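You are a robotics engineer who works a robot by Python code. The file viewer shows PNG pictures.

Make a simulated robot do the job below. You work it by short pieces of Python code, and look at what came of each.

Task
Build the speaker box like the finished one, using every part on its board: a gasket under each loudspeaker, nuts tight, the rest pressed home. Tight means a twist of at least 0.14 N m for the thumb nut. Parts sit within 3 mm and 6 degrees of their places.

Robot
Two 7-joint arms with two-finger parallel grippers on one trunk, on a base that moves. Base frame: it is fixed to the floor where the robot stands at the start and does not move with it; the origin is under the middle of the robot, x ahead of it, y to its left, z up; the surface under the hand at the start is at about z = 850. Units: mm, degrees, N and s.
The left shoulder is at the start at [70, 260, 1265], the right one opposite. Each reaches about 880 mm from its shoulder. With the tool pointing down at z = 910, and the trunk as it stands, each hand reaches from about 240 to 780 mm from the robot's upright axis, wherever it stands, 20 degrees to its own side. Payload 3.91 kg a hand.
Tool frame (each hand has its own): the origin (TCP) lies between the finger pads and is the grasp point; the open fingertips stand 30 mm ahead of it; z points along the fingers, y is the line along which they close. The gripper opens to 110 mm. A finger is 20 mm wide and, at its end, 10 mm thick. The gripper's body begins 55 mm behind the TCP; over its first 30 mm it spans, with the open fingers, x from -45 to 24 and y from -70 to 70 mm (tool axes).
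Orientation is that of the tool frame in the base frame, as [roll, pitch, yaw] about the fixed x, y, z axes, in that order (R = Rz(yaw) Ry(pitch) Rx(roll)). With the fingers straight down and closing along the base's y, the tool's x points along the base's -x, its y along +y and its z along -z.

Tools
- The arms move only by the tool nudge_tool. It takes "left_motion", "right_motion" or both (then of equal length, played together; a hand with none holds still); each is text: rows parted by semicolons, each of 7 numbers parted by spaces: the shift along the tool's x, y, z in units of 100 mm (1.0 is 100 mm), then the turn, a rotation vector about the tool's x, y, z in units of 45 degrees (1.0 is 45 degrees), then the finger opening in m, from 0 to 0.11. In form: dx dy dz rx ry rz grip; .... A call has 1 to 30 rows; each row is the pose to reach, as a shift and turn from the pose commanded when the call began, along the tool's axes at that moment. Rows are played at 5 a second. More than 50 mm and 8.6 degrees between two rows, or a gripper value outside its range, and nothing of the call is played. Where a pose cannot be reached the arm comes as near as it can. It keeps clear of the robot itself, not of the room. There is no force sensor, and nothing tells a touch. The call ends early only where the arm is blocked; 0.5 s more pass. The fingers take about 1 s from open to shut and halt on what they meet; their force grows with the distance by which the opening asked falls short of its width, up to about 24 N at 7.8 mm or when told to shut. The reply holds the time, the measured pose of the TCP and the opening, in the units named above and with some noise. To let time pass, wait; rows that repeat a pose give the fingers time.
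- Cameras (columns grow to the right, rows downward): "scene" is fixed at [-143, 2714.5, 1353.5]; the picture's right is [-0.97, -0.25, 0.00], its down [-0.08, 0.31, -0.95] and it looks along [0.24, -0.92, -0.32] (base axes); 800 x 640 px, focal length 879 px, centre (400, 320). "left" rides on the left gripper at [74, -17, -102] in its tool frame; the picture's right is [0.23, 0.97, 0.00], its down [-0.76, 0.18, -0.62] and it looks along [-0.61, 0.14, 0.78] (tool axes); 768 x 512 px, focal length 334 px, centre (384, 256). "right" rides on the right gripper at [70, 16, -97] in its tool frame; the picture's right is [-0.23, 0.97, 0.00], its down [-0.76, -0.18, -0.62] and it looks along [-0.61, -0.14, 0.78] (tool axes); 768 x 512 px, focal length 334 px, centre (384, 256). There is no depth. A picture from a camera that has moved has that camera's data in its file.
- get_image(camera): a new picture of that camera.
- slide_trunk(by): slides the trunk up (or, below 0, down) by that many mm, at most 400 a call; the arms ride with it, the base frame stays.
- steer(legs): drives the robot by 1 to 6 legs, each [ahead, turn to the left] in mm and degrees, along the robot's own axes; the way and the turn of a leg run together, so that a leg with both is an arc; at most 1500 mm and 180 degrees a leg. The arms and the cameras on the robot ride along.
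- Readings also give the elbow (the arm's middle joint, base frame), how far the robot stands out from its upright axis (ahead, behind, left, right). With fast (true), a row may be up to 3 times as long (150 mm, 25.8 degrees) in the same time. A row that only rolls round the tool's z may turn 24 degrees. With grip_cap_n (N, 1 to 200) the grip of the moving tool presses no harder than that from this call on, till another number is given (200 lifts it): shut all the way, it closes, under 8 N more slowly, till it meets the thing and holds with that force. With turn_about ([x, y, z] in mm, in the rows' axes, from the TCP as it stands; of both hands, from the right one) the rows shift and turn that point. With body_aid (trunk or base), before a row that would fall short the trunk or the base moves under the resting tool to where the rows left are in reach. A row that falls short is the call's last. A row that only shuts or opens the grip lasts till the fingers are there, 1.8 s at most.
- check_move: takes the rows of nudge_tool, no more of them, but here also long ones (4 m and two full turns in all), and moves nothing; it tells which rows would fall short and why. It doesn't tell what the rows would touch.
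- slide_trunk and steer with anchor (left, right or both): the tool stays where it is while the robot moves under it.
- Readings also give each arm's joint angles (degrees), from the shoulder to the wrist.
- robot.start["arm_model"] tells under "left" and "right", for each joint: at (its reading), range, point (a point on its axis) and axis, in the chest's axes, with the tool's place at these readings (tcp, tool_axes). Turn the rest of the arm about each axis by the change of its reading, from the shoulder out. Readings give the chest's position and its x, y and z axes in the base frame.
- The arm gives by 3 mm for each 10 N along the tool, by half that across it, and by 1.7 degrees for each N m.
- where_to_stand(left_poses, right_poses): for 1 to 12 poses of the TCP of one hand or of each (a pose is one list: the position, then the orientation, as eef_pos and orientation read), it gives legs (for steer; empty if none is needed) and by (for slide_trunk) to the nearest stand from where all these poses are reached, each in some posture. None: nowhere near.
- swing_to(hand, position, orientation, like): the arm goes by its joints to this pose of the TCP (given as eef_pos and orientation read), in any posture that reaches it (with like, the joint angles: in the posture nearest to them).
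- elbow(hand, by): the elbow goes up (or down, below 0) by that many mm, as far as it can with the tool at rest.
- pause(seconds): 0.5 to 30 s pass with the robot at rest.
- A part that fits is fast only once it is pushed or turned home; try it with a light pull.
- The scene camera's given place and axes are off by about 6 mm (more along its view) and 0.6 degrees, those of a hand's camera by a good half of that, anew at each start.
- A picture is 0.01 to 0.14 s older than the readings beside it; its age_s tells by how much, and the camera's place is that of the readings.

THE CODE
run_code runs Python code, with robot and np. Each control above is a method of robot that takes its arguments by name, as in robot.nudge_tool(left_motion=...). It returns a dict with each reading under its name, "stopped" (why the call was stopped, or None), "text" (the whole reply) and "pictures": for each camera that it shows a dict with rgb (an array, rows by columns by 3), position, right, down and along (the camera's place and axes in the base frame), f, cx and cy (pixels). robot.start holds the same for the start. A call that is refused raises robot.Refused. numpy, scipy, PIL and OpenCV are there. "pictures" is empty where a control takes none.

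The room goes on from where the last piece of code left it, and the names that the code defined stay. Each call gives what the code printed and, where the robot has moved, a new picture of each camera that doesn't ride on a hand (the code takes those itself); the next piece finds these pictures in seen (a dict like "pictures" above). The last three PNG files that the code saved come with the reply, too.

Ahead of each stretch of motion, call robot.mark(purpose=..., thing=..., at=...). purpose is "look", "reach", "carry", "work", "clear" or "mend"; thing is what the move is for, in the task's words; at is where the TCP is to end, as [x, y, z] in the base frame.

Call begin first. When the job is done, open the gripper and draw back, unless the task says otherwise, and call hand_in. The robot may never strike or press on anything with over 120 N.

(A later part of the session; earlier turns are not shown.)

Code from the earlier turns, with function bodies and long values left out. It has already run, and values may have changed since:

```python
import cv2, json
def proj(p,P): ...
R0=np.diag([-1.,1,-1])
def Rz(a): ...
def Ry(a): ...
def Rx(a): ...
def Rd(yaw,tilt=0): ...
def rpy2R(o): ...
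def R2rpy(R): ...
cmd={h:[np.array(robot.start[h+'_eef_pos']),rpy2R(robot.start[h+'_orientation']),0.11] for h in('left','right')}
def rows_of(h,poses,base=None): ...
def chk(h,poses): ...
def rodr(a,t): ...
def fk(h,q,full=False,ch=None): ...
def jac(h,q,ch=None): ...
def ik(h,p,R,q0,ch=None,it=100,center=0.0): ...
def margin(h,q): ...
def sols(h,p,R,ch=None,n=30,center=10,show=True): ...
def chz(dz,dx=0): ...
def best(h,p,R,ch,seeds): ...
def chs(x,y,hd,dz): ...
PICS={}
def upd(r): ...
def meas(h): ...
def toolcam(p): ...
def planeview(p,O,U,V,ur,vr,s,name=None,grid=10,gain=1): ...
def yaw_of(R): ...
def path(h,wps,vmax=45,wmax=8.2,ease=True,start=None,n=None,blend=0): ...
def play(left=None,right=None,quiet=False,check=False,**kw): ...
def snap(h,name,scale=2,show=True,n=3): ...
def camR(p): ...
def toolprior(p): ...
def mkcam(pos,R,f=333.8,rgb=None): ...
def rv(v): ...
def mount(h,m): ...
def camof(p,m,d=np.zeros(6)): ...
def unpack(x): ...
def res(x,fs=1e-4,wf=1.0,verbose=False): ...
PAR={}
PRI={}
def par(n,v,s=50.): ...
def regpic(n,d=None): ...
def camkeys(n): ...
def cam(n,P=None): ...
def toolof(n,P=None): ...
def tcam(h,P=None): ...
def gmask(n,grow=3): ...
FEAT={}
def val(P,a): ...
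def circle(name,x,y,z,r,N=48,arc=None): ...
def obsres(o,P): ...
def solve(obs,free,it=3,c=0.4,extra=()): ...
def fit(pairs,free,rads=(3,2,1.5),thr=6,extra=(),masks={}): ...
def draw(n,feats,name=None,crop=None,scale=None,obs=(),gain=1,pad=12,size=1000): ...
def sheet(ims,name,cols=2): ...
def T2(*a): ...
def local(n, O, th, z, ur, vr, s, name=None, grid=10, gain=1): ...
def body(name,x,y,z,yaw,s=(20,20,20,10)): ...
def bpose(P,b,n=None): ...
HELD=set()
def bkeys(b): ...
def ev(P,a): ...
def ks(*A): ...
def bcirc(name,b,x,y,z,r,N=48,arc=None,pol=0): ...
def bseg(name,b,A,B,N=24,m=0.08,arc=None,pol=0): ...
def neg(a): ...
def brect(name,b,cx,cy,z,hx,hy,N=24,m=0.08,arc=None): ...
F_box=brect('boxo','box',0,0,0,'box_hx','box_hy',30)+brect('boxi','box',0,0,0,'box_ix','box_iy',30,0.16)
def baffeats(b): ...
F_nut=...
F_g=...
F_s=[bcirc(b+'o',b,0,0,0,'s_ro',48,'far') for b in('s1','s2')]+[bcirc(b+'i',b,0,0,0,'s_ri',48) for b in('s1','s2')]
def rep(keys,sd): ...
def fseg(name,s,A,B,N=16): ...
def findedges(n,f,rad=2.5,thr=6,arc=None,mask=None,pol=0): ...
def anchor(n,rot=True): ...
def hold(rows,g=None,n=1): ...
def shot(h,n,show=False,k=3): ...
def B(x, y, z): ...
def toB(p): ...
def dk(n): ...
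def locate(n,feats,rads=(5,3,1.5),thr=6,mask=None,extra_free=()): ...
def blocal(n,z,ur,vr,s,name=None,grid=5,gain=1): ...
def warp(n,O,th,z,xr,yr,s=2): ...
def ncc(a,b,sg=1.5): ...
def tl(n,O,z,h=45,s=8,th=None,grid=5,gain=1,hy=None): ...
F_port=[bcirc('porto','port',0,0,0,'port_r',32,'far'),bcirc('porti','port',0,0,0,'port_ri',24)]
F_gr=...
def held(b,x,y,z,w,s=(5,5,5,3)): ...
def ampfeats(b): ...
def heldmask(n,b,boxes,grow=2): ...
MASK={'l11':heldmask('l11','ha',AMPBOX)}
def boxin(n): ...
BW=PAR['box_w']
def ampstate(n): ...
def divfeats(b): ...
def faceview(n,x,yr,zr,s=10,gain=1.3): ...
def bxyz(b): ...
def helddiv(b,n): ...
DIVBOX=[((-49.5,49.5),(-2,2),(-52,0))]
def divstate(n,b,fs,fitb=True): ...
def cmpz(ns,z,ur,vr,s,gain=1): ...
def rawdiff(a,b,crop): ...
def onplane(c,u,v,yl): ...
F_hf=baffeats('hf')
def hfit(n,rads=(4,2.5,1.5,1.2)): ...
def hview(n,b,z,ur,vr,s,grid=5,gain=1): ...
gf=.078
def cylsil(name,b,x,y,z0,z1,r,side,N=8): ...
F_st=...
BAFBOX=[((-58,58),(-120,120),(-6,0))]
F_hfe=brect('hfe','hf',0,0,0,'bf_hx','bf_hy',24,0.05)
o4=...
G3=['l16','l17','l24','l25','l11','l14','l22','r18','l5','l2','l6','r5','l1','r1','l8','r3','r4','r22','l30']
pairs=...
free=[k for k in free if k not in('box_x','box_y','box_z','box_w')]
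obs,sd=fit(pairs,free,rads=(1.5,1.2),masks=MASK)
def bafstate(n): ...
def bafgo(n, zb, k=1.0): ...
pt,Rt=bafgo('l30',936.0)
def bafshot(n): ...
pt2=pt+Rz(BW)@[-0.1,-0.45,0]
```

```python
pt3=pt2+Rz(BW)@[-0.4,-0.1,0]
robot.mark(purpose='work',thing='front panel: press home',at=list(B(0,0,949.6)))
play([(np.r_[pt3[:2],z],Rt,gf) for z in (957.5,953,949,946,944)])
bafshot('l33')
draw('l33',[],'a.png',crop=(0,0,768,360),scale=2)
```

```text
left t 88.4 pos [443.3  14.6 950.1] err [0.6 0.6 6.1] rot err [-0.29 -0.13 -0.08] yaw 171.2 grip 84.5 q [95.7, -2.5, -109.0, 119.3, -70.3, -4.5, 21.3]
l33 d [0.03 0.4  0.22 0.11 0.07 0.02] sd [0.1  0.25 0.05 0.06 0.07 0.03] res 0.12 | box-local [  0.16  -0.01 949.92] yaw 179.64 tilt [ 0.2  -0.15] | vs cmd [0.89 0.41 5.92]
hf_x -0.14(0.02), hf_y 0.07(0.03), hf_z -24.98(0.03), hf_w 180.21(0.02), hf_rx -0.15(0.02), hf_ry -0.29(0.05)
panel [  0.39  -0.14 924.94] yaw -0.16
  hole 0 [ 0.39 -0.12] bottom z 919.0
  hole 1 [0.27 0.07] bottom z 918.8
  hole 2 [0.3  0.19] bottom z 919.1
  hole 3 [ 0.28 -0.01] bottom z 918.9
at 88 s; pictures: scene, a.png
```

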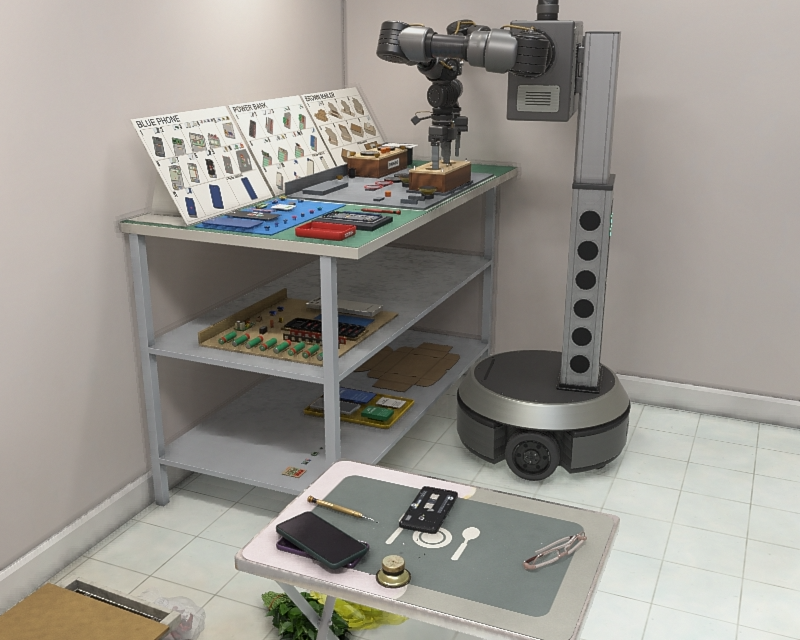

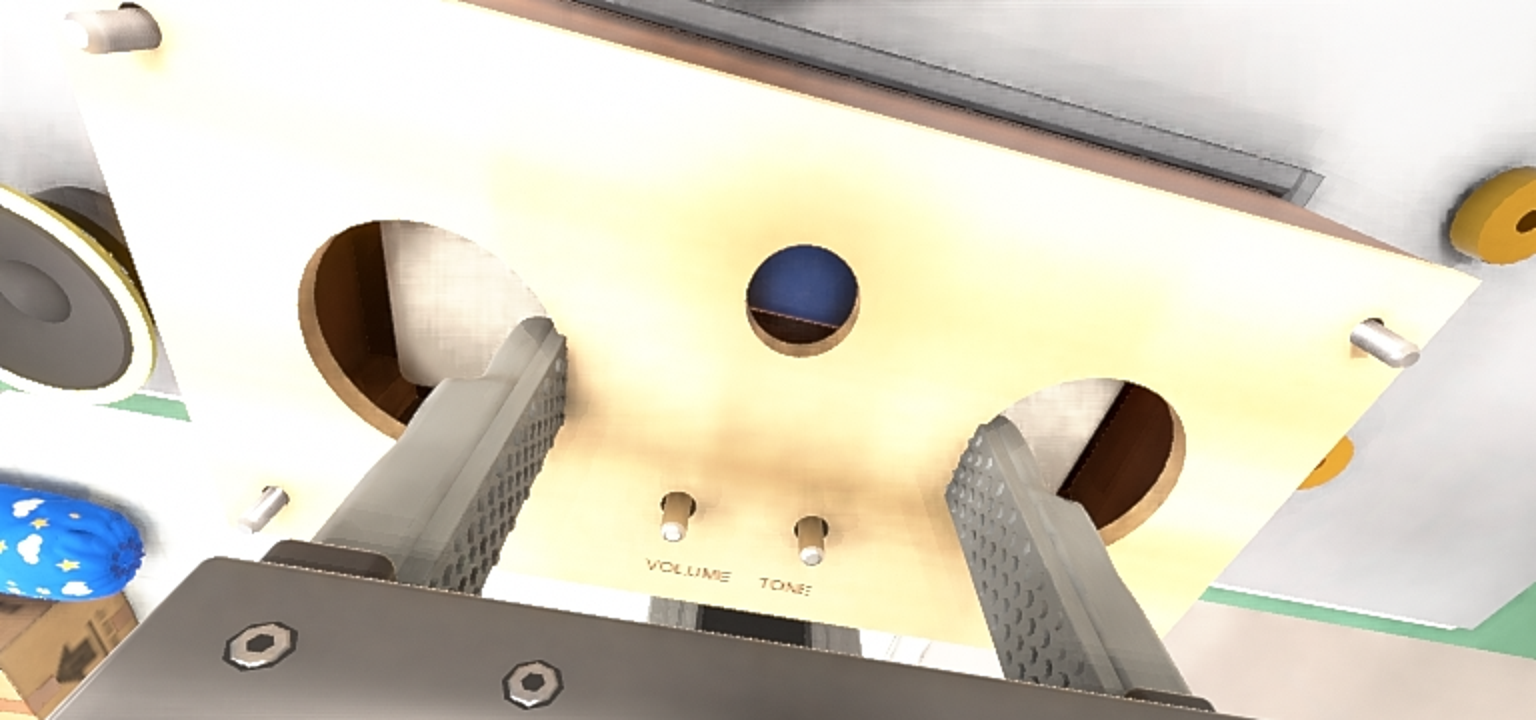

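```python
fa=np.array([656.2,-318.1]); fb=np.array([687,-106.1]); fc=np.array([744.1,-330.2]); FC=(fb+fc)/2
body('fin',*FC,924.6,BW)
for k,v in dict(fn_z=14,fk_z=14,fg_z=9,fp_z=2).items(): par(k,v,4)
F_fin=brect('fine','fin',0,0,0,58,120,30,0.05)
F_fn=[bcirc('fn%d%s'%(i,t),'fin',45*sx,107*sy,'fn_z',r,24,a) for i,(sx,sy) in enumerate(((1,1),(1,-1),(-1,1),(-1,-1))) for t,r,a in(('o',10.8,'far'),('i',2.7,None))]
F_fk=[bcirc('fk%d'%s,'fin',-27,16*s,'fk_z',9.9,32,'far') for s in(1,-1)]
F_fg=[bcirc('fg%d'%s,'fin',0,68*s,'fg_z',32,48,'far',pol=-1) for s in(1,-1)]+[bcirc('fgb%d'%s,'fin',0,68*s,'fg_b',32,48,'near',pol=-1) for s in(1,-1)]; par('fg_b',0,3)
F_fg=[bcirc('fg%d'%s,'fin',0,68*s,'fg_z',32,48,'far',pol=-1) for s in(1,-1)]+[bcirc('fgb%d'%s,'fin',0,68*s,'fg_b',32,48,'near',pol=-1) for s in(1,-1)]
F_fp=[bcirc('fpo','fin',26,0,'fp_z',14,32,'far'),bcirc('fpi','fin',26,0,'fp_z',7.9,32)]
FF=F_fin+F_fn+F_fk+F_fg+F_fp
obs,sd=fit([(n,f) for n in('r1','r2','r3','r4','l1','r22') for f in FF],bkeys('fin')+['fn_z','fk_z','fg_z','fg_b','fp_z'],rads=(5,3,2,1.5)); rep(PAR,sd)
draw('r3',FF,'a.png',crop=(460,0,768,310),scale=4)
def sideview(n,c,zr,hw,s=12,gain=1):
    v=np.array(c[:2])-cam(n)['position'][:2]; v/=np.linalg.norm(v); return planeview(cam(n),[c[0],c[1],0],[v[1],-v[0],0],[0,0,-1],(-hw,hw),(-zr[1],-zr[0]),s,grid=5,gain=gain)
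sheet([sideview('l4',bxyz('s2'),(835,915),36,8,1.2),sideview('r15',bxyz('s2'),(835,915),36,8,1.8),sideview('l9',bxyz('s2'),(835,915),36,8,1.2),sideview('r2',bxyz('port'),(835,915),36,8,1.8),sideview('l33',bxyz('nC'),(835,915),36,8,1.2),sideview('l4',bxyz('g1'),(835,915),36,8,1)],'b.png',3)
```

```text
fin_x 715.92(0.03), fin_y -218.45(0.02), fin_z 925.35(0.07), fin_w -8.54(0.02), fn_z 12.96(0.09), fk_z 14.53(0.08), fg_z 8.37(0.08), fp_z 2.47(0.07), fg_b 0.64(0.09)
at 88 s; pictures: a.png, b.png
```

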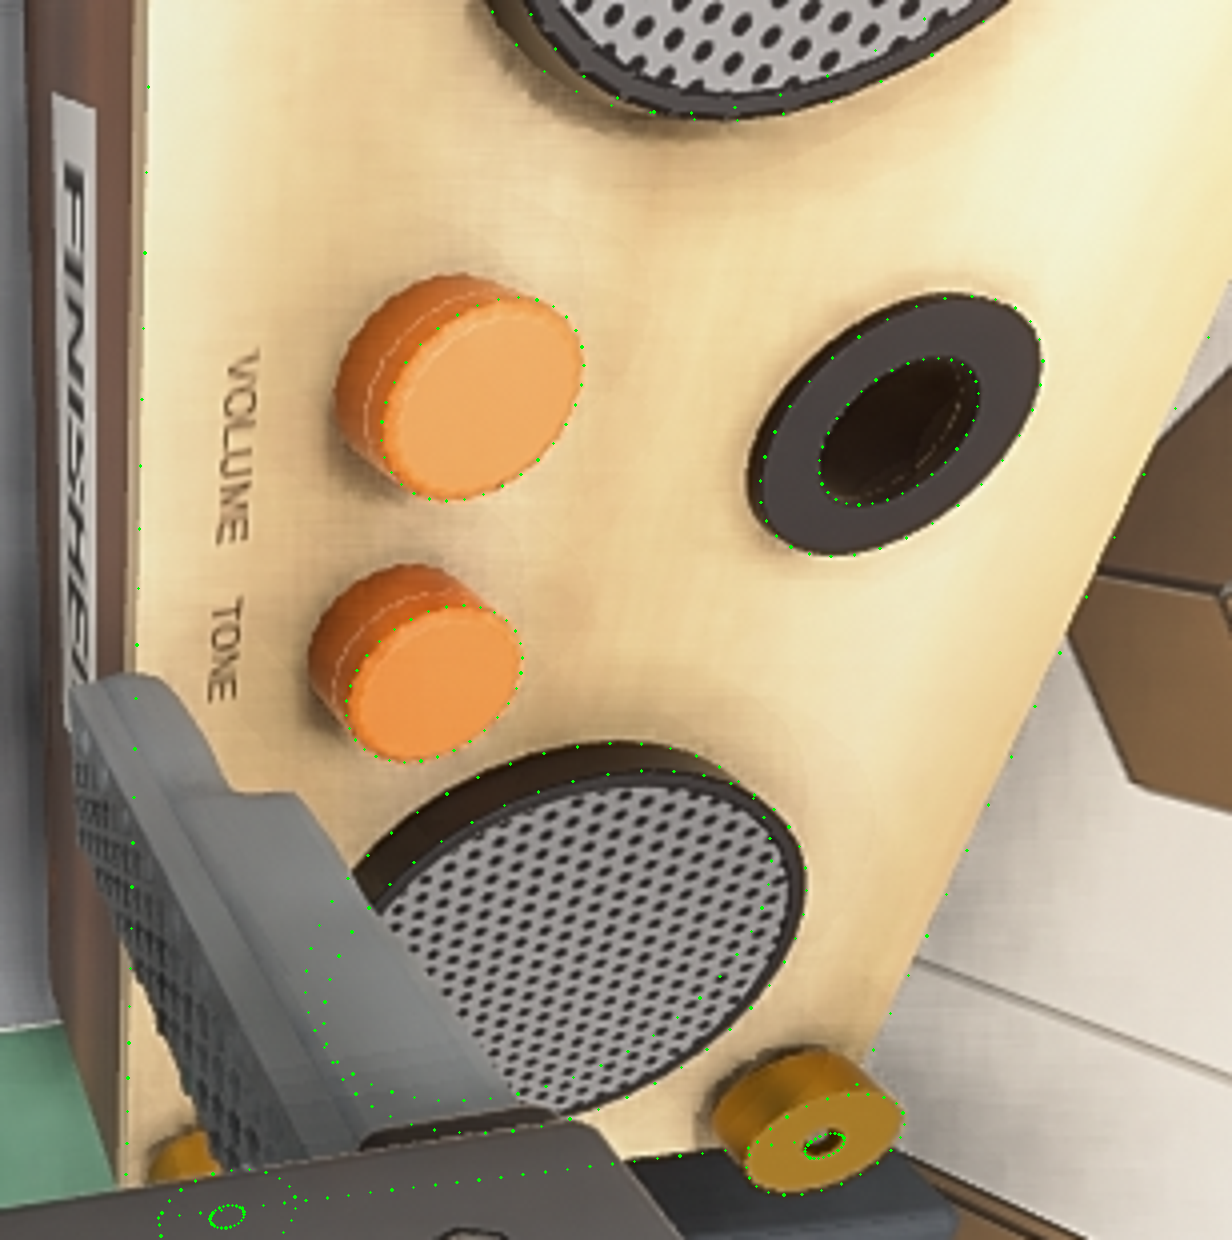

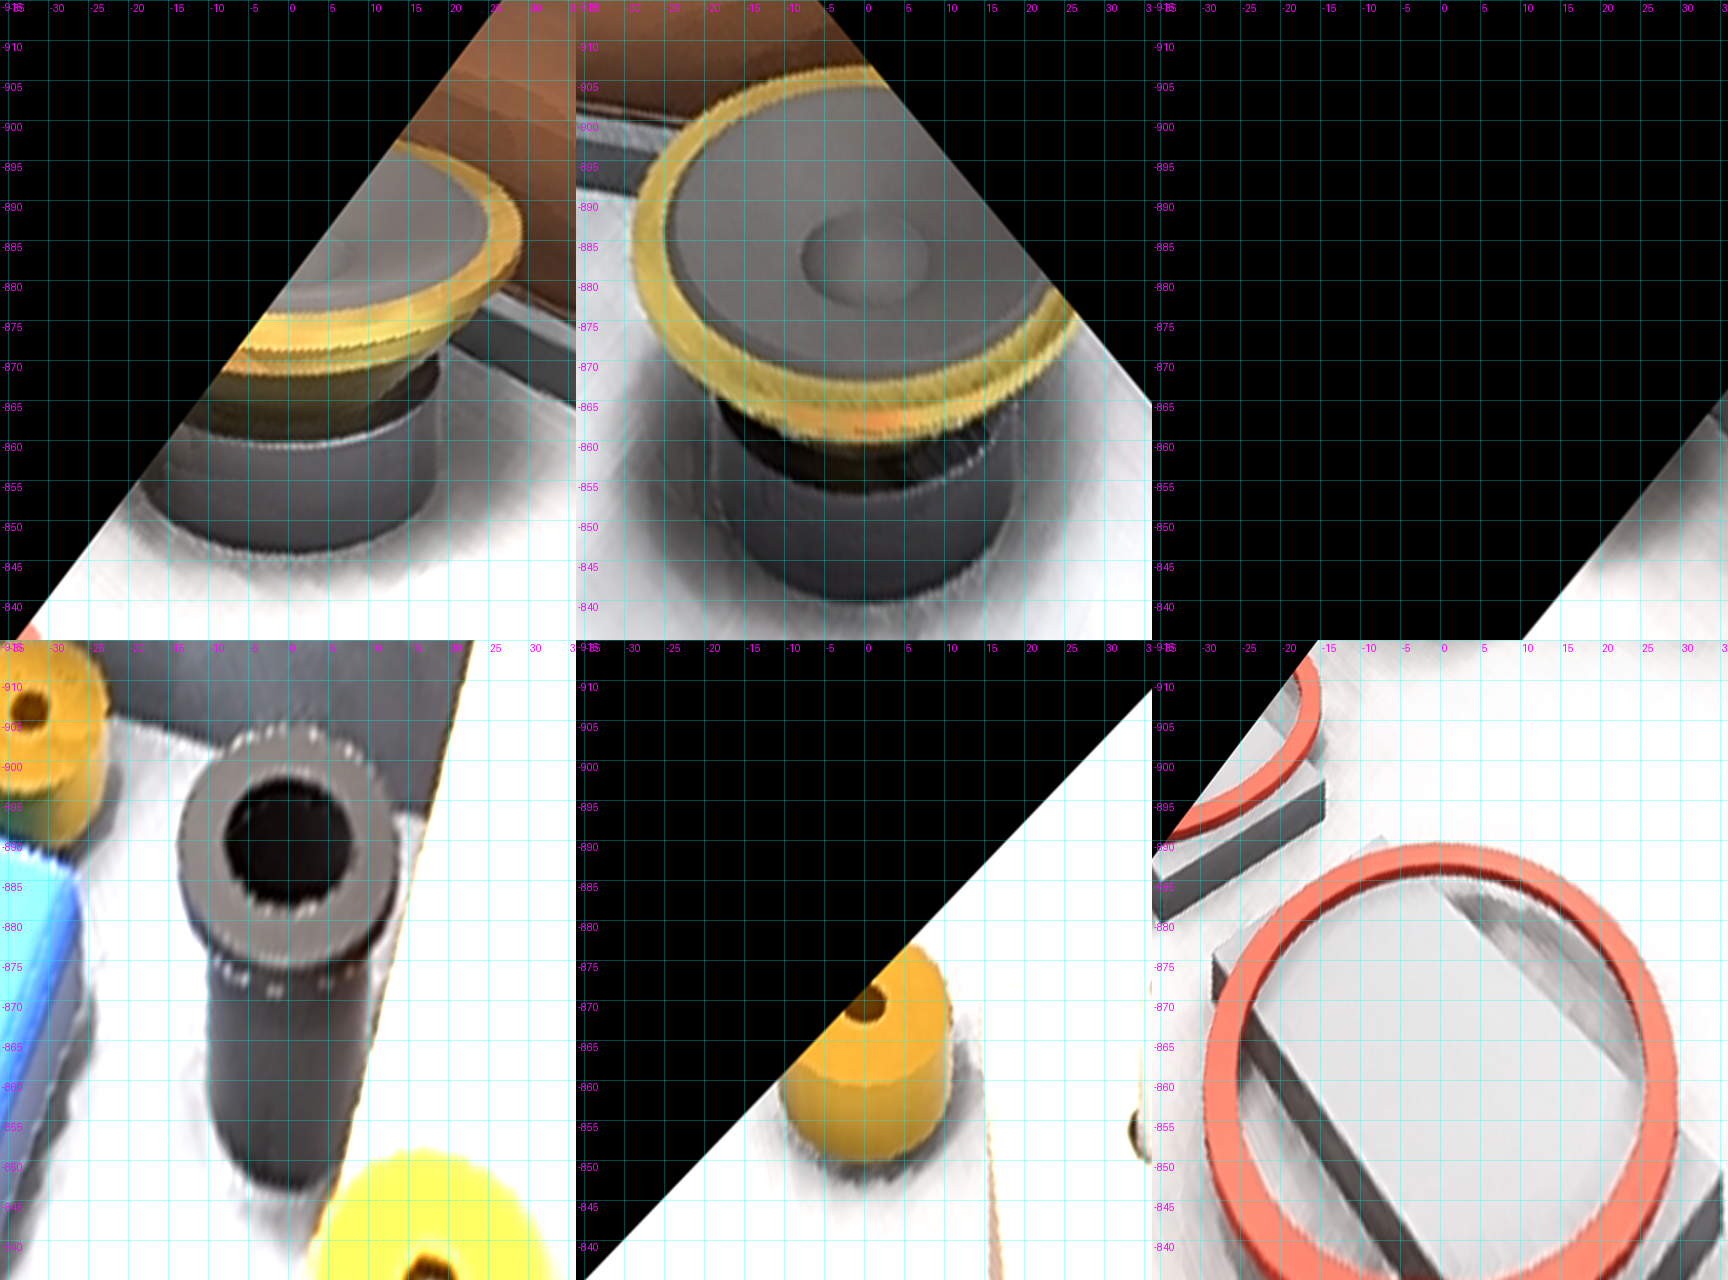

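```python
shot('right','r23'); locate('r23',F_nut+['kRo']+F_gr); anchor('r23')
ZP=924.8
robot.mark(purpose='clear',thing='front panel',at=[560,300,1010])
p0=np.r_[pt3[:2],948.5]
play([(p0,Rt,gf),(p0,Rt,.096)])
Lp=[(p0+[0,0,9],Rt,.096)]
Lp+=path('left',[(p0+[0,0,45],Rt,.096),([560,300,1010],Rd(BW+170),.075)],start=Lp[-1],vmax=40,blend=.7)
Gn=bxyz('nB')+[0,0,23.3]; Rn=Rd(-45)
Rp=path('right',[(Gn+[0,0,25],Rd(-48),.034),(Gn,Rn,.034)],vmax=14,blend=.5,n=len(Lp))
robot.mark(purpose='reach',thing='first thumb nut (left hand clears)',at=list(Gn))
play(Lp,Rp)
shot('right','r24',True); locate('r24',F_nut+['kRo']+F_gr); print(toolof('r24')[0]-Gn)
```

```text
r23 d [-0.02  0.97 -0.19  0.01 -0.01 -0.  ] sd [0.09 0.1  0.16 0.06 0.06 0.03] res 0.09 | box-local [  63.87 -252.78  948.52] yaw -61.94 tilt [0.21 0.23] | vs cmd [-3.33 -1.96 -1.48]
anchor right [-3.33 -1.96 -1.48] [ 0.23 -0.21 -0.39]
left t 89.1 pos [443.9  15.5 949.1] err [1.2 1.5 0.6] rot err [-0.29 -0.13 -0.08] yaw 171.2 grip 95.5 q [95.7, -2.4, -109.0, 119.6, -70.4, -4.6, 21.5]
left t 92.0 pos [ 560.3  301.  1008.4] err [ 0.3  1.  -1.6] rot err [-0.47  0.16 -0.05] yaw 161.5 grip 75.4 q [107.3, 43.0, -115.7, 115.9, -71.8, 5.6, -37.6]
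right t 92.0 pos [ 474.2 -244.2  894.1] err [ 1.4 -1.1  1.5] rot err [-0.07  0.21  0.1 ] yaw -44.9 grip 34.4 q [89.9, 35.3, -118.3, 126.5, -66.7, -16.4, -137.2]
r24 d [-0.44  0.71 -1.12  0.11 -0.14 -0.04] sd [0.06 0.05 0.11 0.07 0.05 0.03] res 0.16 | box-local [  68.2  -250.34  892.15] yaw -36.55 tilt [-0.04  0.03] | vs cmd [ 1.3  -0.06 -0.47]
[ 1.30028512 -0.06184412 -0.46825306]
at 92 s; pictures: scene, r24.png
```

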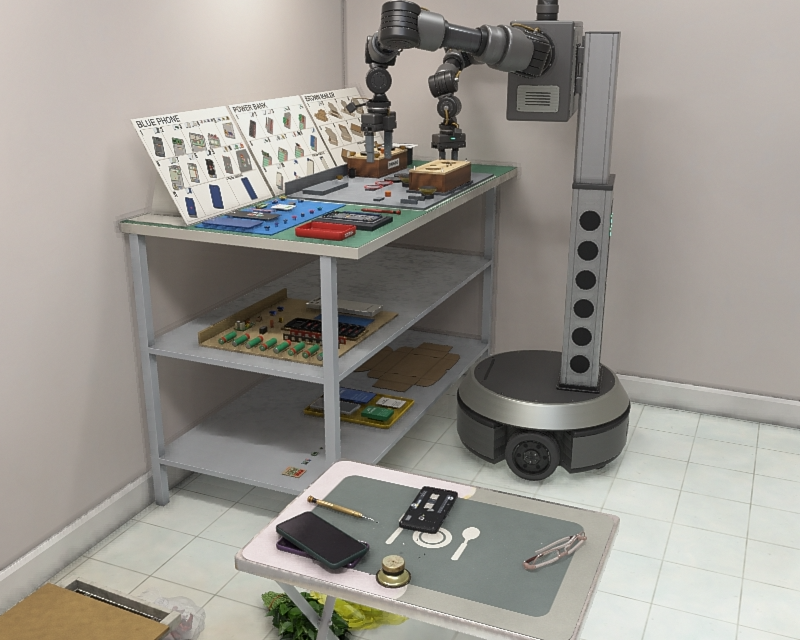

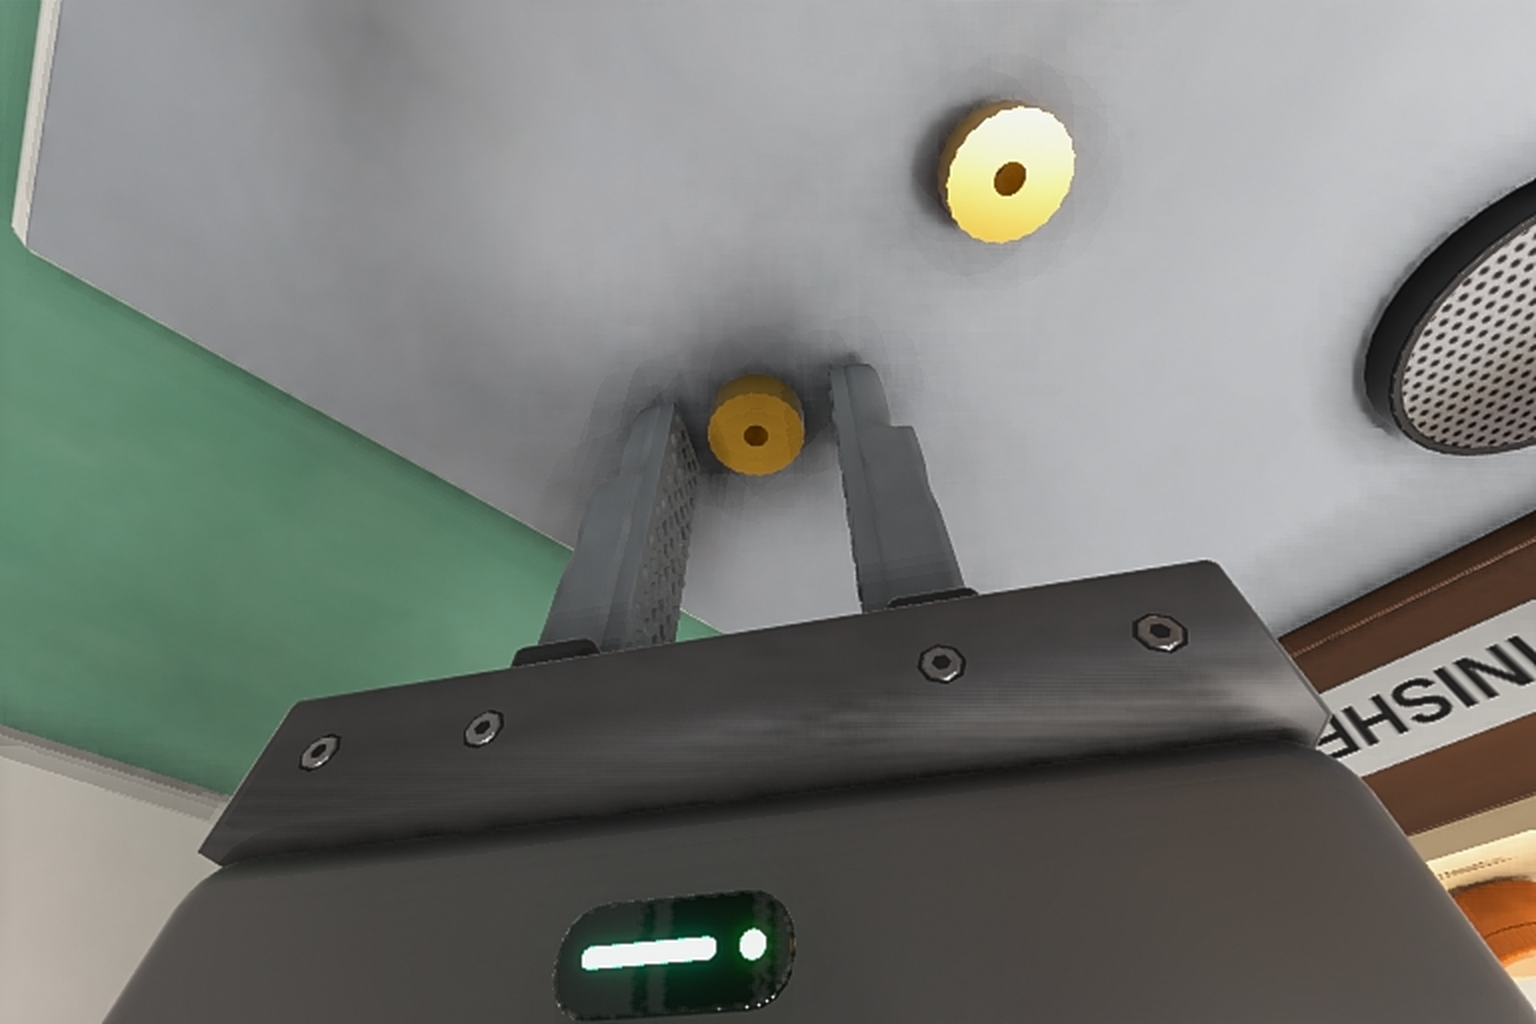

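```python
anchor('r24'); gn=.010
Gn=bxyz('nB')+[0,0,23.5]
play(None,[(Gn,Rn,.030),(Gn,Rn,gn)])
shot('right','r25'); locate('r25',['nCo','nCi','nAo','nAi','kRo']+F_gr)
def heldnut(b,n,src):
    p,R=toolof(n); Ru=R@R0; v=Ru.T@(bxyz(src)-p); held(b,v[0],0,v[2],0,s=(2,0.5,0.25,1))
    fs=[bcirc(b+'o',b,0,0,0,'nut_r',32,'far'),bcirc(b+'i',b,0,0,0,'nut_ri',16)]
    for f in fs: FEAT[f]['nomask']=True
    o4,sd=fit([(n,f) for f in fs],[b+'_x',b+'_y',b+'_z'],rads=(3,1.5,1.2),thr=3); print('prior',np.round(v,2)); rep(PAR,sd); return fs
F_hn=heldnut('hnB','r25','nB')
# the panel now lies on the box
body('pan',*B(0.35,-0.1,ZP),BW-0.12); F_pan=baffeats('pan')[:3]+brect('pane','pan',0,0,0,'bf_hx','bf_hy',30,0.05)
def stud(i,z): return B(PAR['st%d_x'%i],PAR['st%d_y'%i],z)
def overstud(i,b,ztop,R):   # TCP so that the held nut's top centre is on the stud axis at ztop
    return stud(i,ztop)-R@R0@np.array([PAR[b+'_x'],PAR[b+'_y'],PAR[b+'_z']])
R1=Rd(0); pt=overstud(1,'hnB',951,R1); print(pt)
Rp=[(Gn+[0,0,6],Rn,gn)]
Rp+=path('right',[(Gn+[0,8,70],Rd(-38),gn),(pt+[0,-25,14],Rd(-6),gn),(pt+[0,0,9],R1,gn),(pt,R1,gn)],start=Rp[-1],vmax=32,blend=.6)
print(np.round([r[0] for r in Rp])); r=play(None,Rp,check=True)
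if 'every row' in r['text']:
    robot.mark(purpose='carry',thing='first thumb nut',at=list(pt)); play(None,Rp); shot('right','r26',True)
```

```text
anchor right [ 1.3  -0.06 -0.47] [ 0.03  0.04 -0.  ]
right t 92.7 pos [ 472.9 -241.9  892.3] err [ 0.1  1.2 -0.5] rot err [-0.07  0.21  0.1 ] yaw -44.9 grip 20.6 q [90.0, 35.1, -118.3, 126.8, -66.8, -16.4, -136.7]
r25 d [-0.55 -0.08  0.33  0.07 -0.1  -0.03] sd [0.11 0.05 0.28 0.08 0.07 0.03] res 0.18 | box-local [  66.76 -249.7   893.12] yaw -36.55 tilt [-0.03 -0.02] | vs cmd [-0.02  0.78  0.3 ]
prior [  0.57  -0.52 -23.8 ]
hnB_x 1.02(0.18), hnB_y -0.31(0.09), hnB_z -23.70(0.24)
[470.96808883 -97.93858154 974.7014862 ]
[[ 473. -243.  899.]
 [ 473. -241.  914.]
 [ 473. -238.  943.]
 [ 473. -225.  964.]
 [ 472. -200.  971.]
 [ 472. -173.  977.]
 [ 471. -147.  983.]
 [ 471. -119.  986.]
 [ 471. -102.  982.]
 [ 471.  -98.  975.]]
check: every row is in reach
right t 95.2 pos [471.3 -98.  974.3] err [ 0.3 -0.1 -0.4] rot err [-0.1 -0.   0.1] yaw 0.1 grip 20.6 q [98.9, 11.7, -109.9, 126.1, -70.2, -3.3, -157.7]
at 95 s; pictures: scene, r26.png
```

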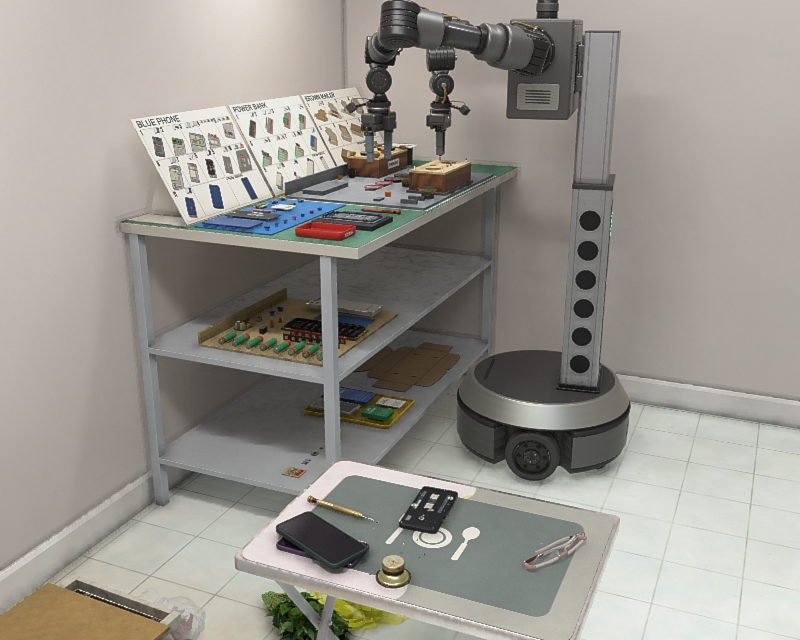

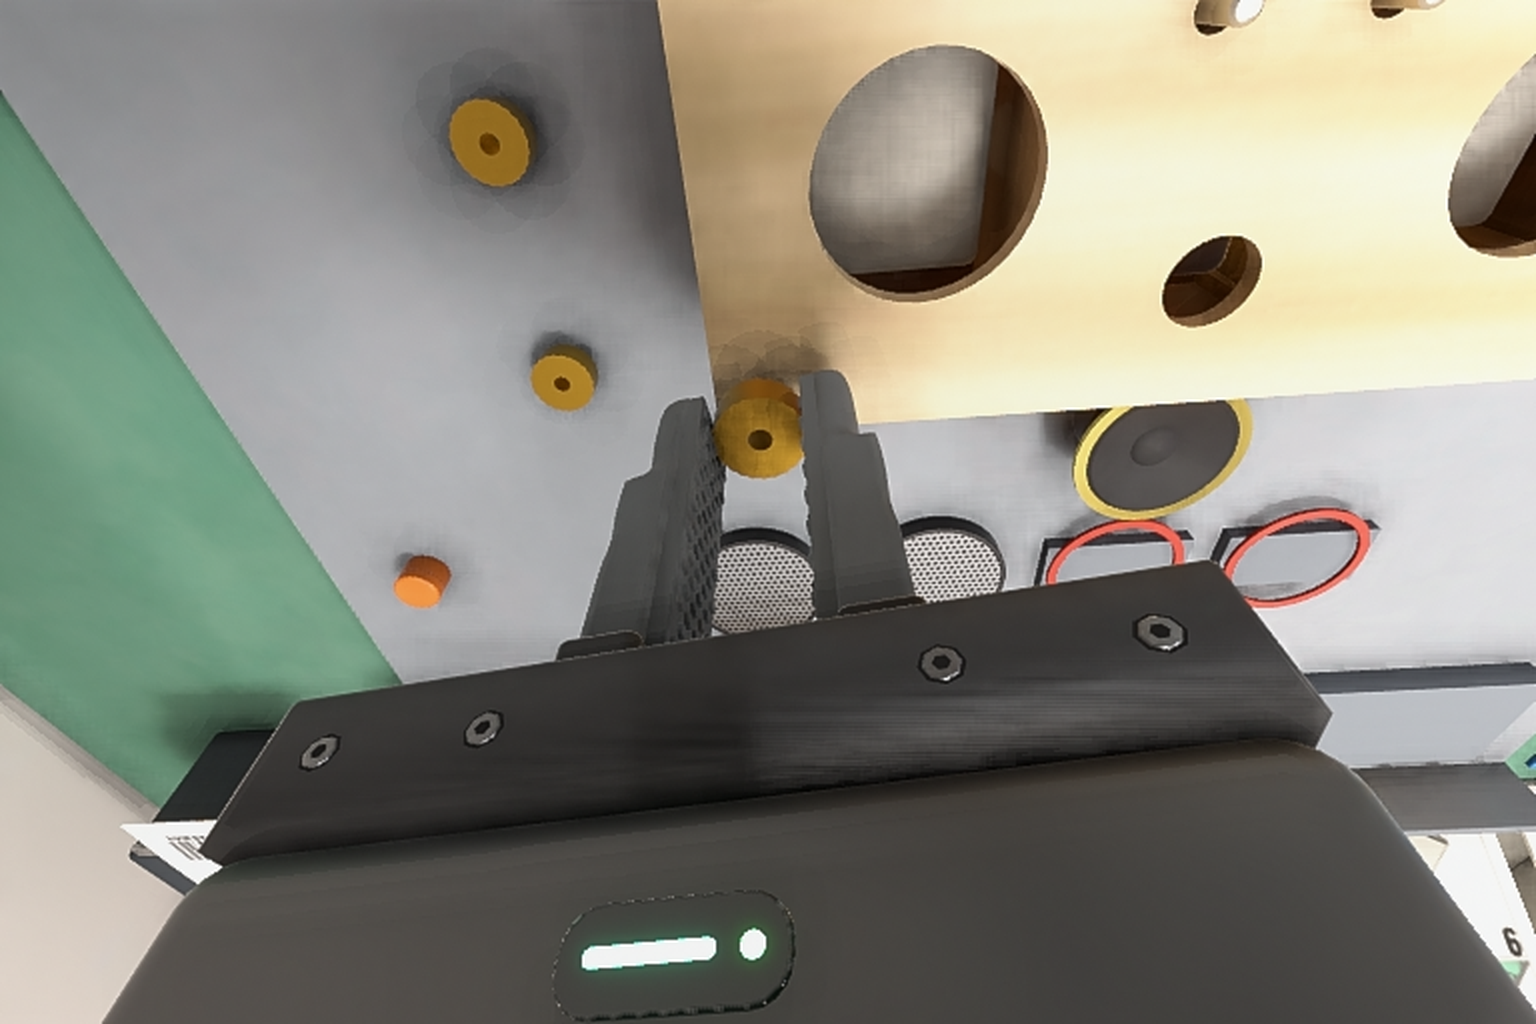

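```python
def cylmask(n,b,r,z0,z1,grow=2):
    o,R=bpose(PAR,b,n); t=np.linspace(0,6.283,24); pts=np.vstack([o+np.stack([r*np.cos(t),r*np.sin(t),0*t+z],1)@R.T for z in(z0,z1)])
    m=np.zeros((512,768),np.uint8); cv2.fillConvexPoly(m,cv2.convexHull(np.round(proj(cam(n),pts)).astype(np.int32)),1)
    return cv2.dilate(m,np.ones((2*grow+1,2*grow+1),np.uint8))>0
def panmask(n): return heldmask(n,'pan',[((-58,58),(-120,120),(-66,0))],2)
LOOSE={'nAo','nAi','nCo','nCi','nDo','nDi','kRo','kLo',*F_g,*F_s,*F_gr,*F_port}
def loc2(n,held_mask=None,rads=(6,3,1.5),panfree=False,extra=()):
    hm=held_mask if held_mask is not None else np.zeros((512,768),bool)
    for rad in rads:
        pm=panmask(n)|hm
        obs=[o for o in [findedges(n,f,rad,6,mask=hm) for f in F_pan+list(extra)]+[findedges(n,f,rad,6,mask=pm) for f in LOOSE] if o]
        sd=solve(obs,dk(n)+(bkeys('pan') if panfree else []),it=3,c=max(0.35,rad/4))
    p,R=toolof(n)
    print(n,'d',np.round([PAR[k] for k in dk(n)],2),'res %.2f'%np.median(np.abs(np.concatenate([o['r'] for o in obs]))),'| box-local',np.round(toB(p),2),'yaw %.2f'%yaw_of(R),'tilt',np.round(np.degrees(R[:2,2]),2),'| vs cmd',np.round(p-PICS[n]['cmd'][0],2))
    if panfree: print('pan',np.round(toB(bxyz('pan')),2),PAR['pan_w']-BW)
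    return obs
def nutstate(n,b,i):
    o,R=bpose(PAR,b,n); e=toB(o+R@[0,0,-12.5]); print('   nut bottom off stud',np.round(e[:2]-[PAR['st%d_x'%i],PAR['st%d_y'%i]],2),'top z %.2f (above panel %.2f)'%(o[2],o[2]-PAR['pan_z']))
obs=loc2('r26',cylmask('r26','hnB',11,-12,0),panfree=True); print([(o['f'],round(float(np.median(np.abs(o['r']))),2)) for o in obs])
o4,sd=fit([('r26',f) for f in F_hn],['hnB_x','hnB_y','hnB_z'],rads=(3,1.5,1.2),thr=3); rep(PAR,sd)
nutstate('r26','hnB',1)
```

```text
r26 d [-0.29 -0.03  1.15  0.21  0.02 -0.1 ] res 0.12 | box-local [  43.7  -107.58  974.66] yaw 0.04 tilt [-0.07  0.14] | vs cmd [-0.07 -0.4  -0.04]
pan [  0.31   0.02 925.14] -0.24310955155792158
[('pan_s1', 0.22), ('pan_s2', 0.25), ('pan_p', 0.07), ('pane0', 0.12), ('pane3', 0.15), ('grRb', 0.08), ('g1i', 0.21), ('nAi', 0.12), ('g2o', 0.17), ('g2i', 0.14), ('s2i', 0.07), ('nCi', 0.06), ('s2o', 0.14), ('nCo', 0.08), ('nAo', 0.13), ('kRo', 0.17), ('grLb', 0.07), ('grLo', 0.03)]
hnB_x 1.00(0.17), hnB_y -0.25(0.08), hnB_z -23.72(0.24)
   nut bottom off stud [-0.1  -0.27] top z 950.94 (above panel 25.80)
at 95 s; pictures: none, as the robot has not moved
```

```python
anchor('r26')
robot.mark(purpose='work',thing='first thumb nut: set on its stud',at=list(overstud(1,'hnB',944,R1)))
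play(None,[(overstud(1,'hnB',z,R1),R1,gn) for z in (948.5,946,944)])
def nshot(n,b,i,fs,refit=True):
    shot('right',n); loc2(n,cylmask(n,b,11,-12,0))
    if refit:
        PRI[b+'_z']=(PAR[b+'_z'],0.25); o4,sd=fit([(n,f) for f in fs],[b+'_x',b+'_y',b+'_z'],rads=(3,1.5,1.2),thr=3); print('   ',end=''); rep(PAR,sd)
    nutstate(n,b,i)
nshot('r27','hnB',1,F_hn)
if toolof('r27')[0][2]-cmd['right'][0][2]<0.8:
    play(None,[(overstud(1,'hnB',z,R1),R1,gn) for z in (942.5,941.5)]); nshot('r28','hnB',1,F_hn)
draw(list(PICS)[-1],[],'a.png',crop=(320,160,450,270),scale=8,gain=1.3)
```

```text
anchor right [-0.07 -0.4  -0.04] [0.14 0.07 0.04]
right t 96.1 pos [471.2 -97.4 968.4] err [0.2 0.6 0.7] rot err [-0.5 -0.3 -0. ] yaw -0.0 grip 20.6 q [98.2, 11.1, -110.5, 125.6, -70.4, -4.3, -157.6]
r27 d [-1.05 -0.1   0.03  0.07  0.1   0.02] res 0.13 | box-local [  43.62 -106.64  968.26] yaw 0.02 tilt [ 0.18 -0.43] | vs cmd [-0.04  0.6   0.54]
   hnB_x 0.96(0.17), hnB_y -0.24(0.08), hnB_z -23.64(0.24)
   nut bottom off stud [-0.02  0.33] top z 944.62 (above panel 19.48)
right t 96.8 pos [470.9 -97.6 964.8] err [-0.1  0.4 -0.3] rot err [-0.6 -0.2 -0. ] yaw -0.0 grip 20.6 q [97.9, 10.8, -110.7, 125.2, -70.5, -4.3, -157.8]
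r28 d [-0.04  0.67  0.96  0.11  0.12 -0.01] res 0.13 | box-local [  43.86 -106.33  965.69] yaw 0.01 tilt [ 0.06 -0.52] | vs cmd [0.2  0.88 0.56]
   hnB_x 1.08(0.18), hnB_y -0.26(0.08), hnB_z -23.56(0.24)
   nut bottom off stud [0.28 0.58] top z 942.14 (above panel 17.00)
at 97 s; pictures: scene, a.png
```

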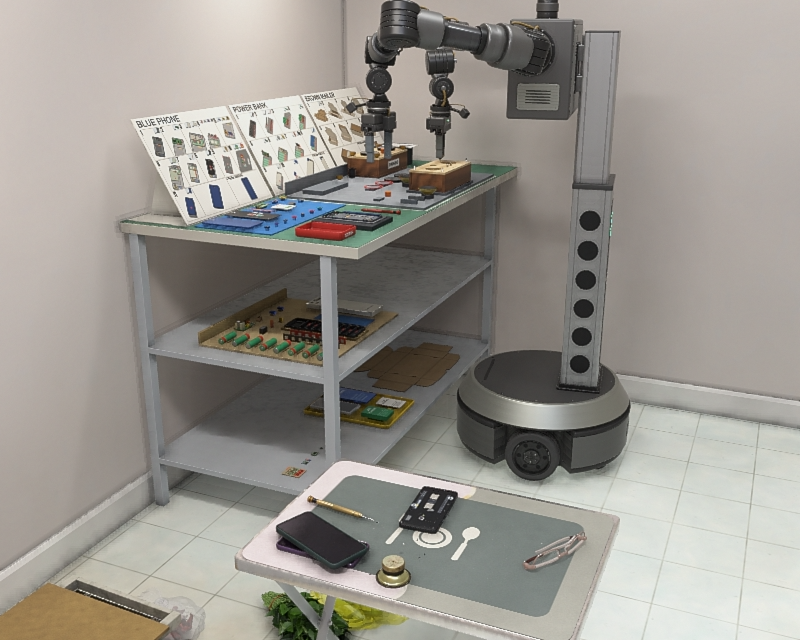

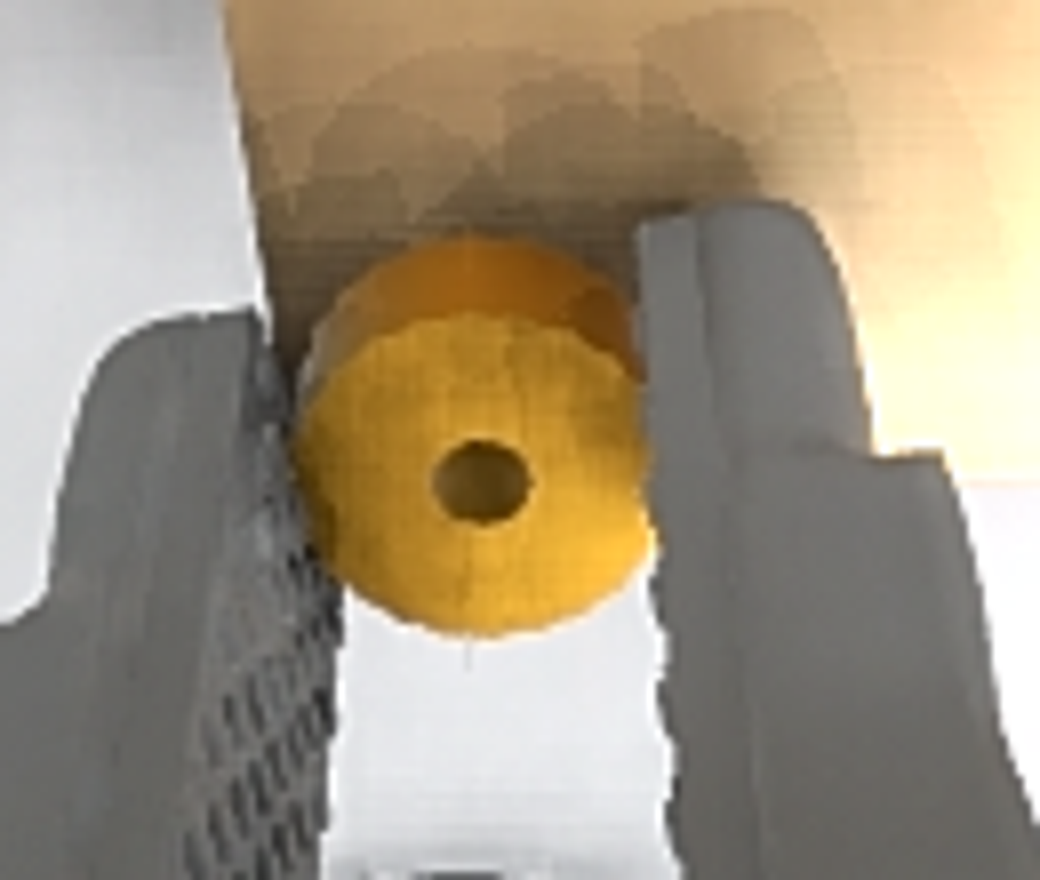

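```python
play(None,[(overstud(1,'hnB',z,R1)+[0,-0.4,0],R1,gn) for z in (940,938.8)]); nshot('r29','hnB',1,F_hn)
```

```text
right t 97.2 pos [471.4 -96.  963.4] err [0.5 2.4 1. ] rot err [-0.5 -0.3 -0. ] yaw -0.0 grip 20.5 q [97.7, 11.0, -110.8, 125.3, -70.3, -4.7, -158.0]
r29 d [-0.4  -0.62  0.6   0.12  0.07  0.03] res 0.14 | box-local [  43.98 -106.73  963.89] yaw 0.03 tilt [ 0.15 -0.4 ] | vs cmd [0.39 0.85 1.53]
   hnB_x 1.07(0.18), hnB_y -0.24(0.08), hnB_z -23.50(0.24)
   nut bottom off stud [0.44 0.29] top z 940.39 (above panel 15.25)
at 97 s; pictures: scene
```

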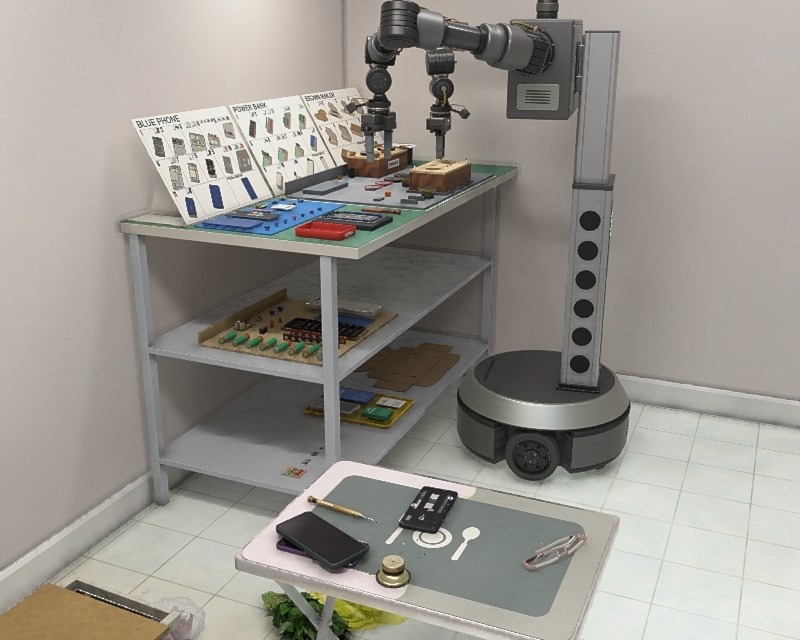

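```python
def turn(i,b,y0,y1,z0,z1,step=20,off=(0,0,0),g=gn):
    N=int(np.ceil(abs(y1-y0)/step-1e-6)); out=[]
    for k in range(1,N+1):
        y=y0+(y1-y0)*k/N; R=Rd(y); out.append((overstud(i,b,z0+(z1-z0)*k/N,R)+np.array(off),R,g))
    return out
OFF=(-0.2,-0.5,0)
robot.mark(purpose='work',thing='first thumb nut: screw down',at=list(overstud(1,'hnB',938,R1)))
Rp=turn(1,'hnB',0,-120,938.8,938.0,20,OFF)
try:
    play(None,Rp,grip_cap_n=16)
except robot.Refused as e:
    print('refused',e)
else:
    nshot('r30','hnB',1,F_hn); sheet([draw(n,[],crop=(335,170,435,260),scale=7,gain=1.3) for n in('r29','r30')],'a.png')
```

```text
right t 98.9 pos [472.6 -96.6 961.1] err [ 0.1  1.3 -0.4] rot err [-0.4   0.11 -0.1 ] yaw -120.1 grip 19.9 q [97.8, 10.9, -111.5, 124.6, -69.5, -4.5, -38.5]
r30 d [-0.05 -0.46  0.42  0.04 -0.07  0.42] res 0.16 | box-local [  45.07 -105.28  962.34] yaw -119.67 tilt [-0.05 -0.37] | vs cmd [0.06 1.67 0.83]
   hnB_x 2.85(0.19), hnB_y -0.48(0.11), hnB_z -23.42(0.24)
   nut bottom off stud [-1.18 -0.66] top z 938.93 (above panel 13.79)
at 99 s; pictures: scene, a.png
```

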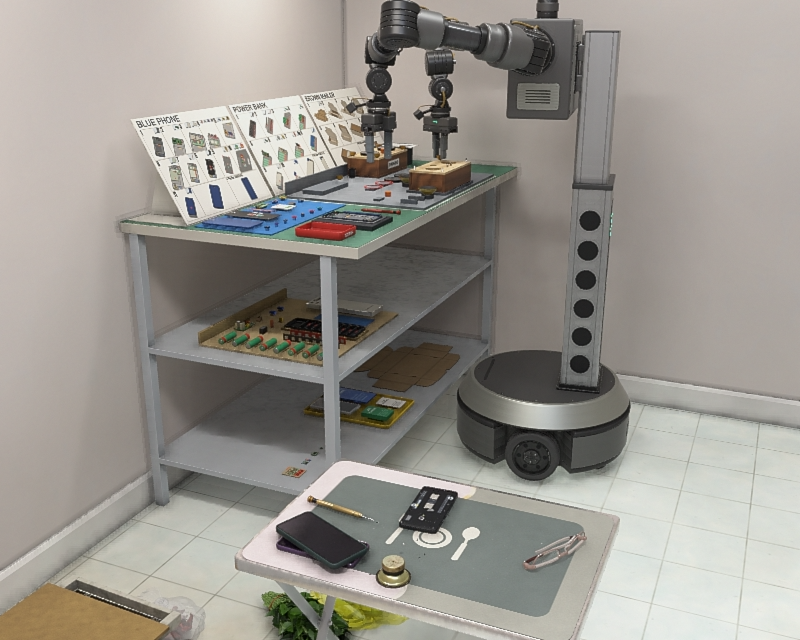

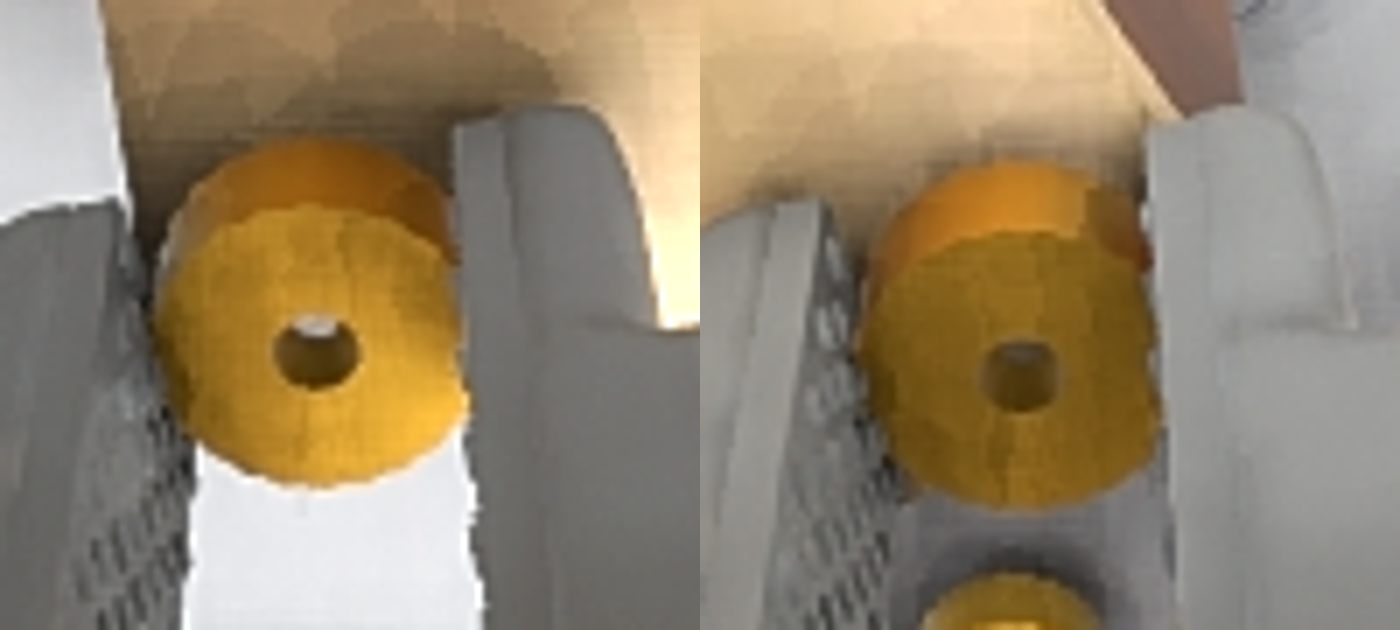

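```python
print(cmd)
print(meas('right'))
```

```text
{'left': [array([ 560.,  300., 1010.]), array([[ 0.94859829, -0.31648269, -0.        ],
       [-0.31648269, -0.94859829,  0.        ],
       [-0.        , -0.        , -1.        ]]), 0.075], 'right': [array([472.52913665, -97.93859873, 961.5033817 ]), array([[ 0.5      ,  0.8660254,  0.       ],
       [ 0.8660254, -0.5      ,  0.       ],
       [ 0.       ,  0.       , -1.       ]]), 0.01]}
(array([472.6, -96.6, 961.1]), array([[ 0.50149852,  0.86515621, -0.0019912 ],
       [ 0.86513034, -0.50149943, -0.00691514],
       [-0.00698126,  0.00174529, -0.99997411]]))
at 99 s; pictures: none, as the robot has not moved
```

```python
print([ (k,round(v,2)) for k,v in PAR.items() if k.startswith('hnB') or k.startswith('nut') or k.startswith('st1') or k.startswith('pan_')])
print(F_hn)
shot('right','r31',show=True)
```

```text
[('nut_r', np.float64(10.69)), ('nut_ri', np.float64(2.7)), ('nut_h', 14.0), ('nut_rb', 5.0), ('st1_x', np.float64(44.77)), ('st1_y', np.float64(-107.33)), ('hnB_x', np.float64(2.85)), ('hnB_y', np.float64(-0.48)), ('hnB_z', np.float64(-23.42)), ('hnB_w', 0.0), ('pan_x', np.float64(443.79)), ('pan_y', np.float64(14.47)), ('pan_z', np.float64(925.14)), ('pan_w', np.float64(-8.69))]
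['hnBo', 'hnBi']
at 99 s; pictures: r31.png
```

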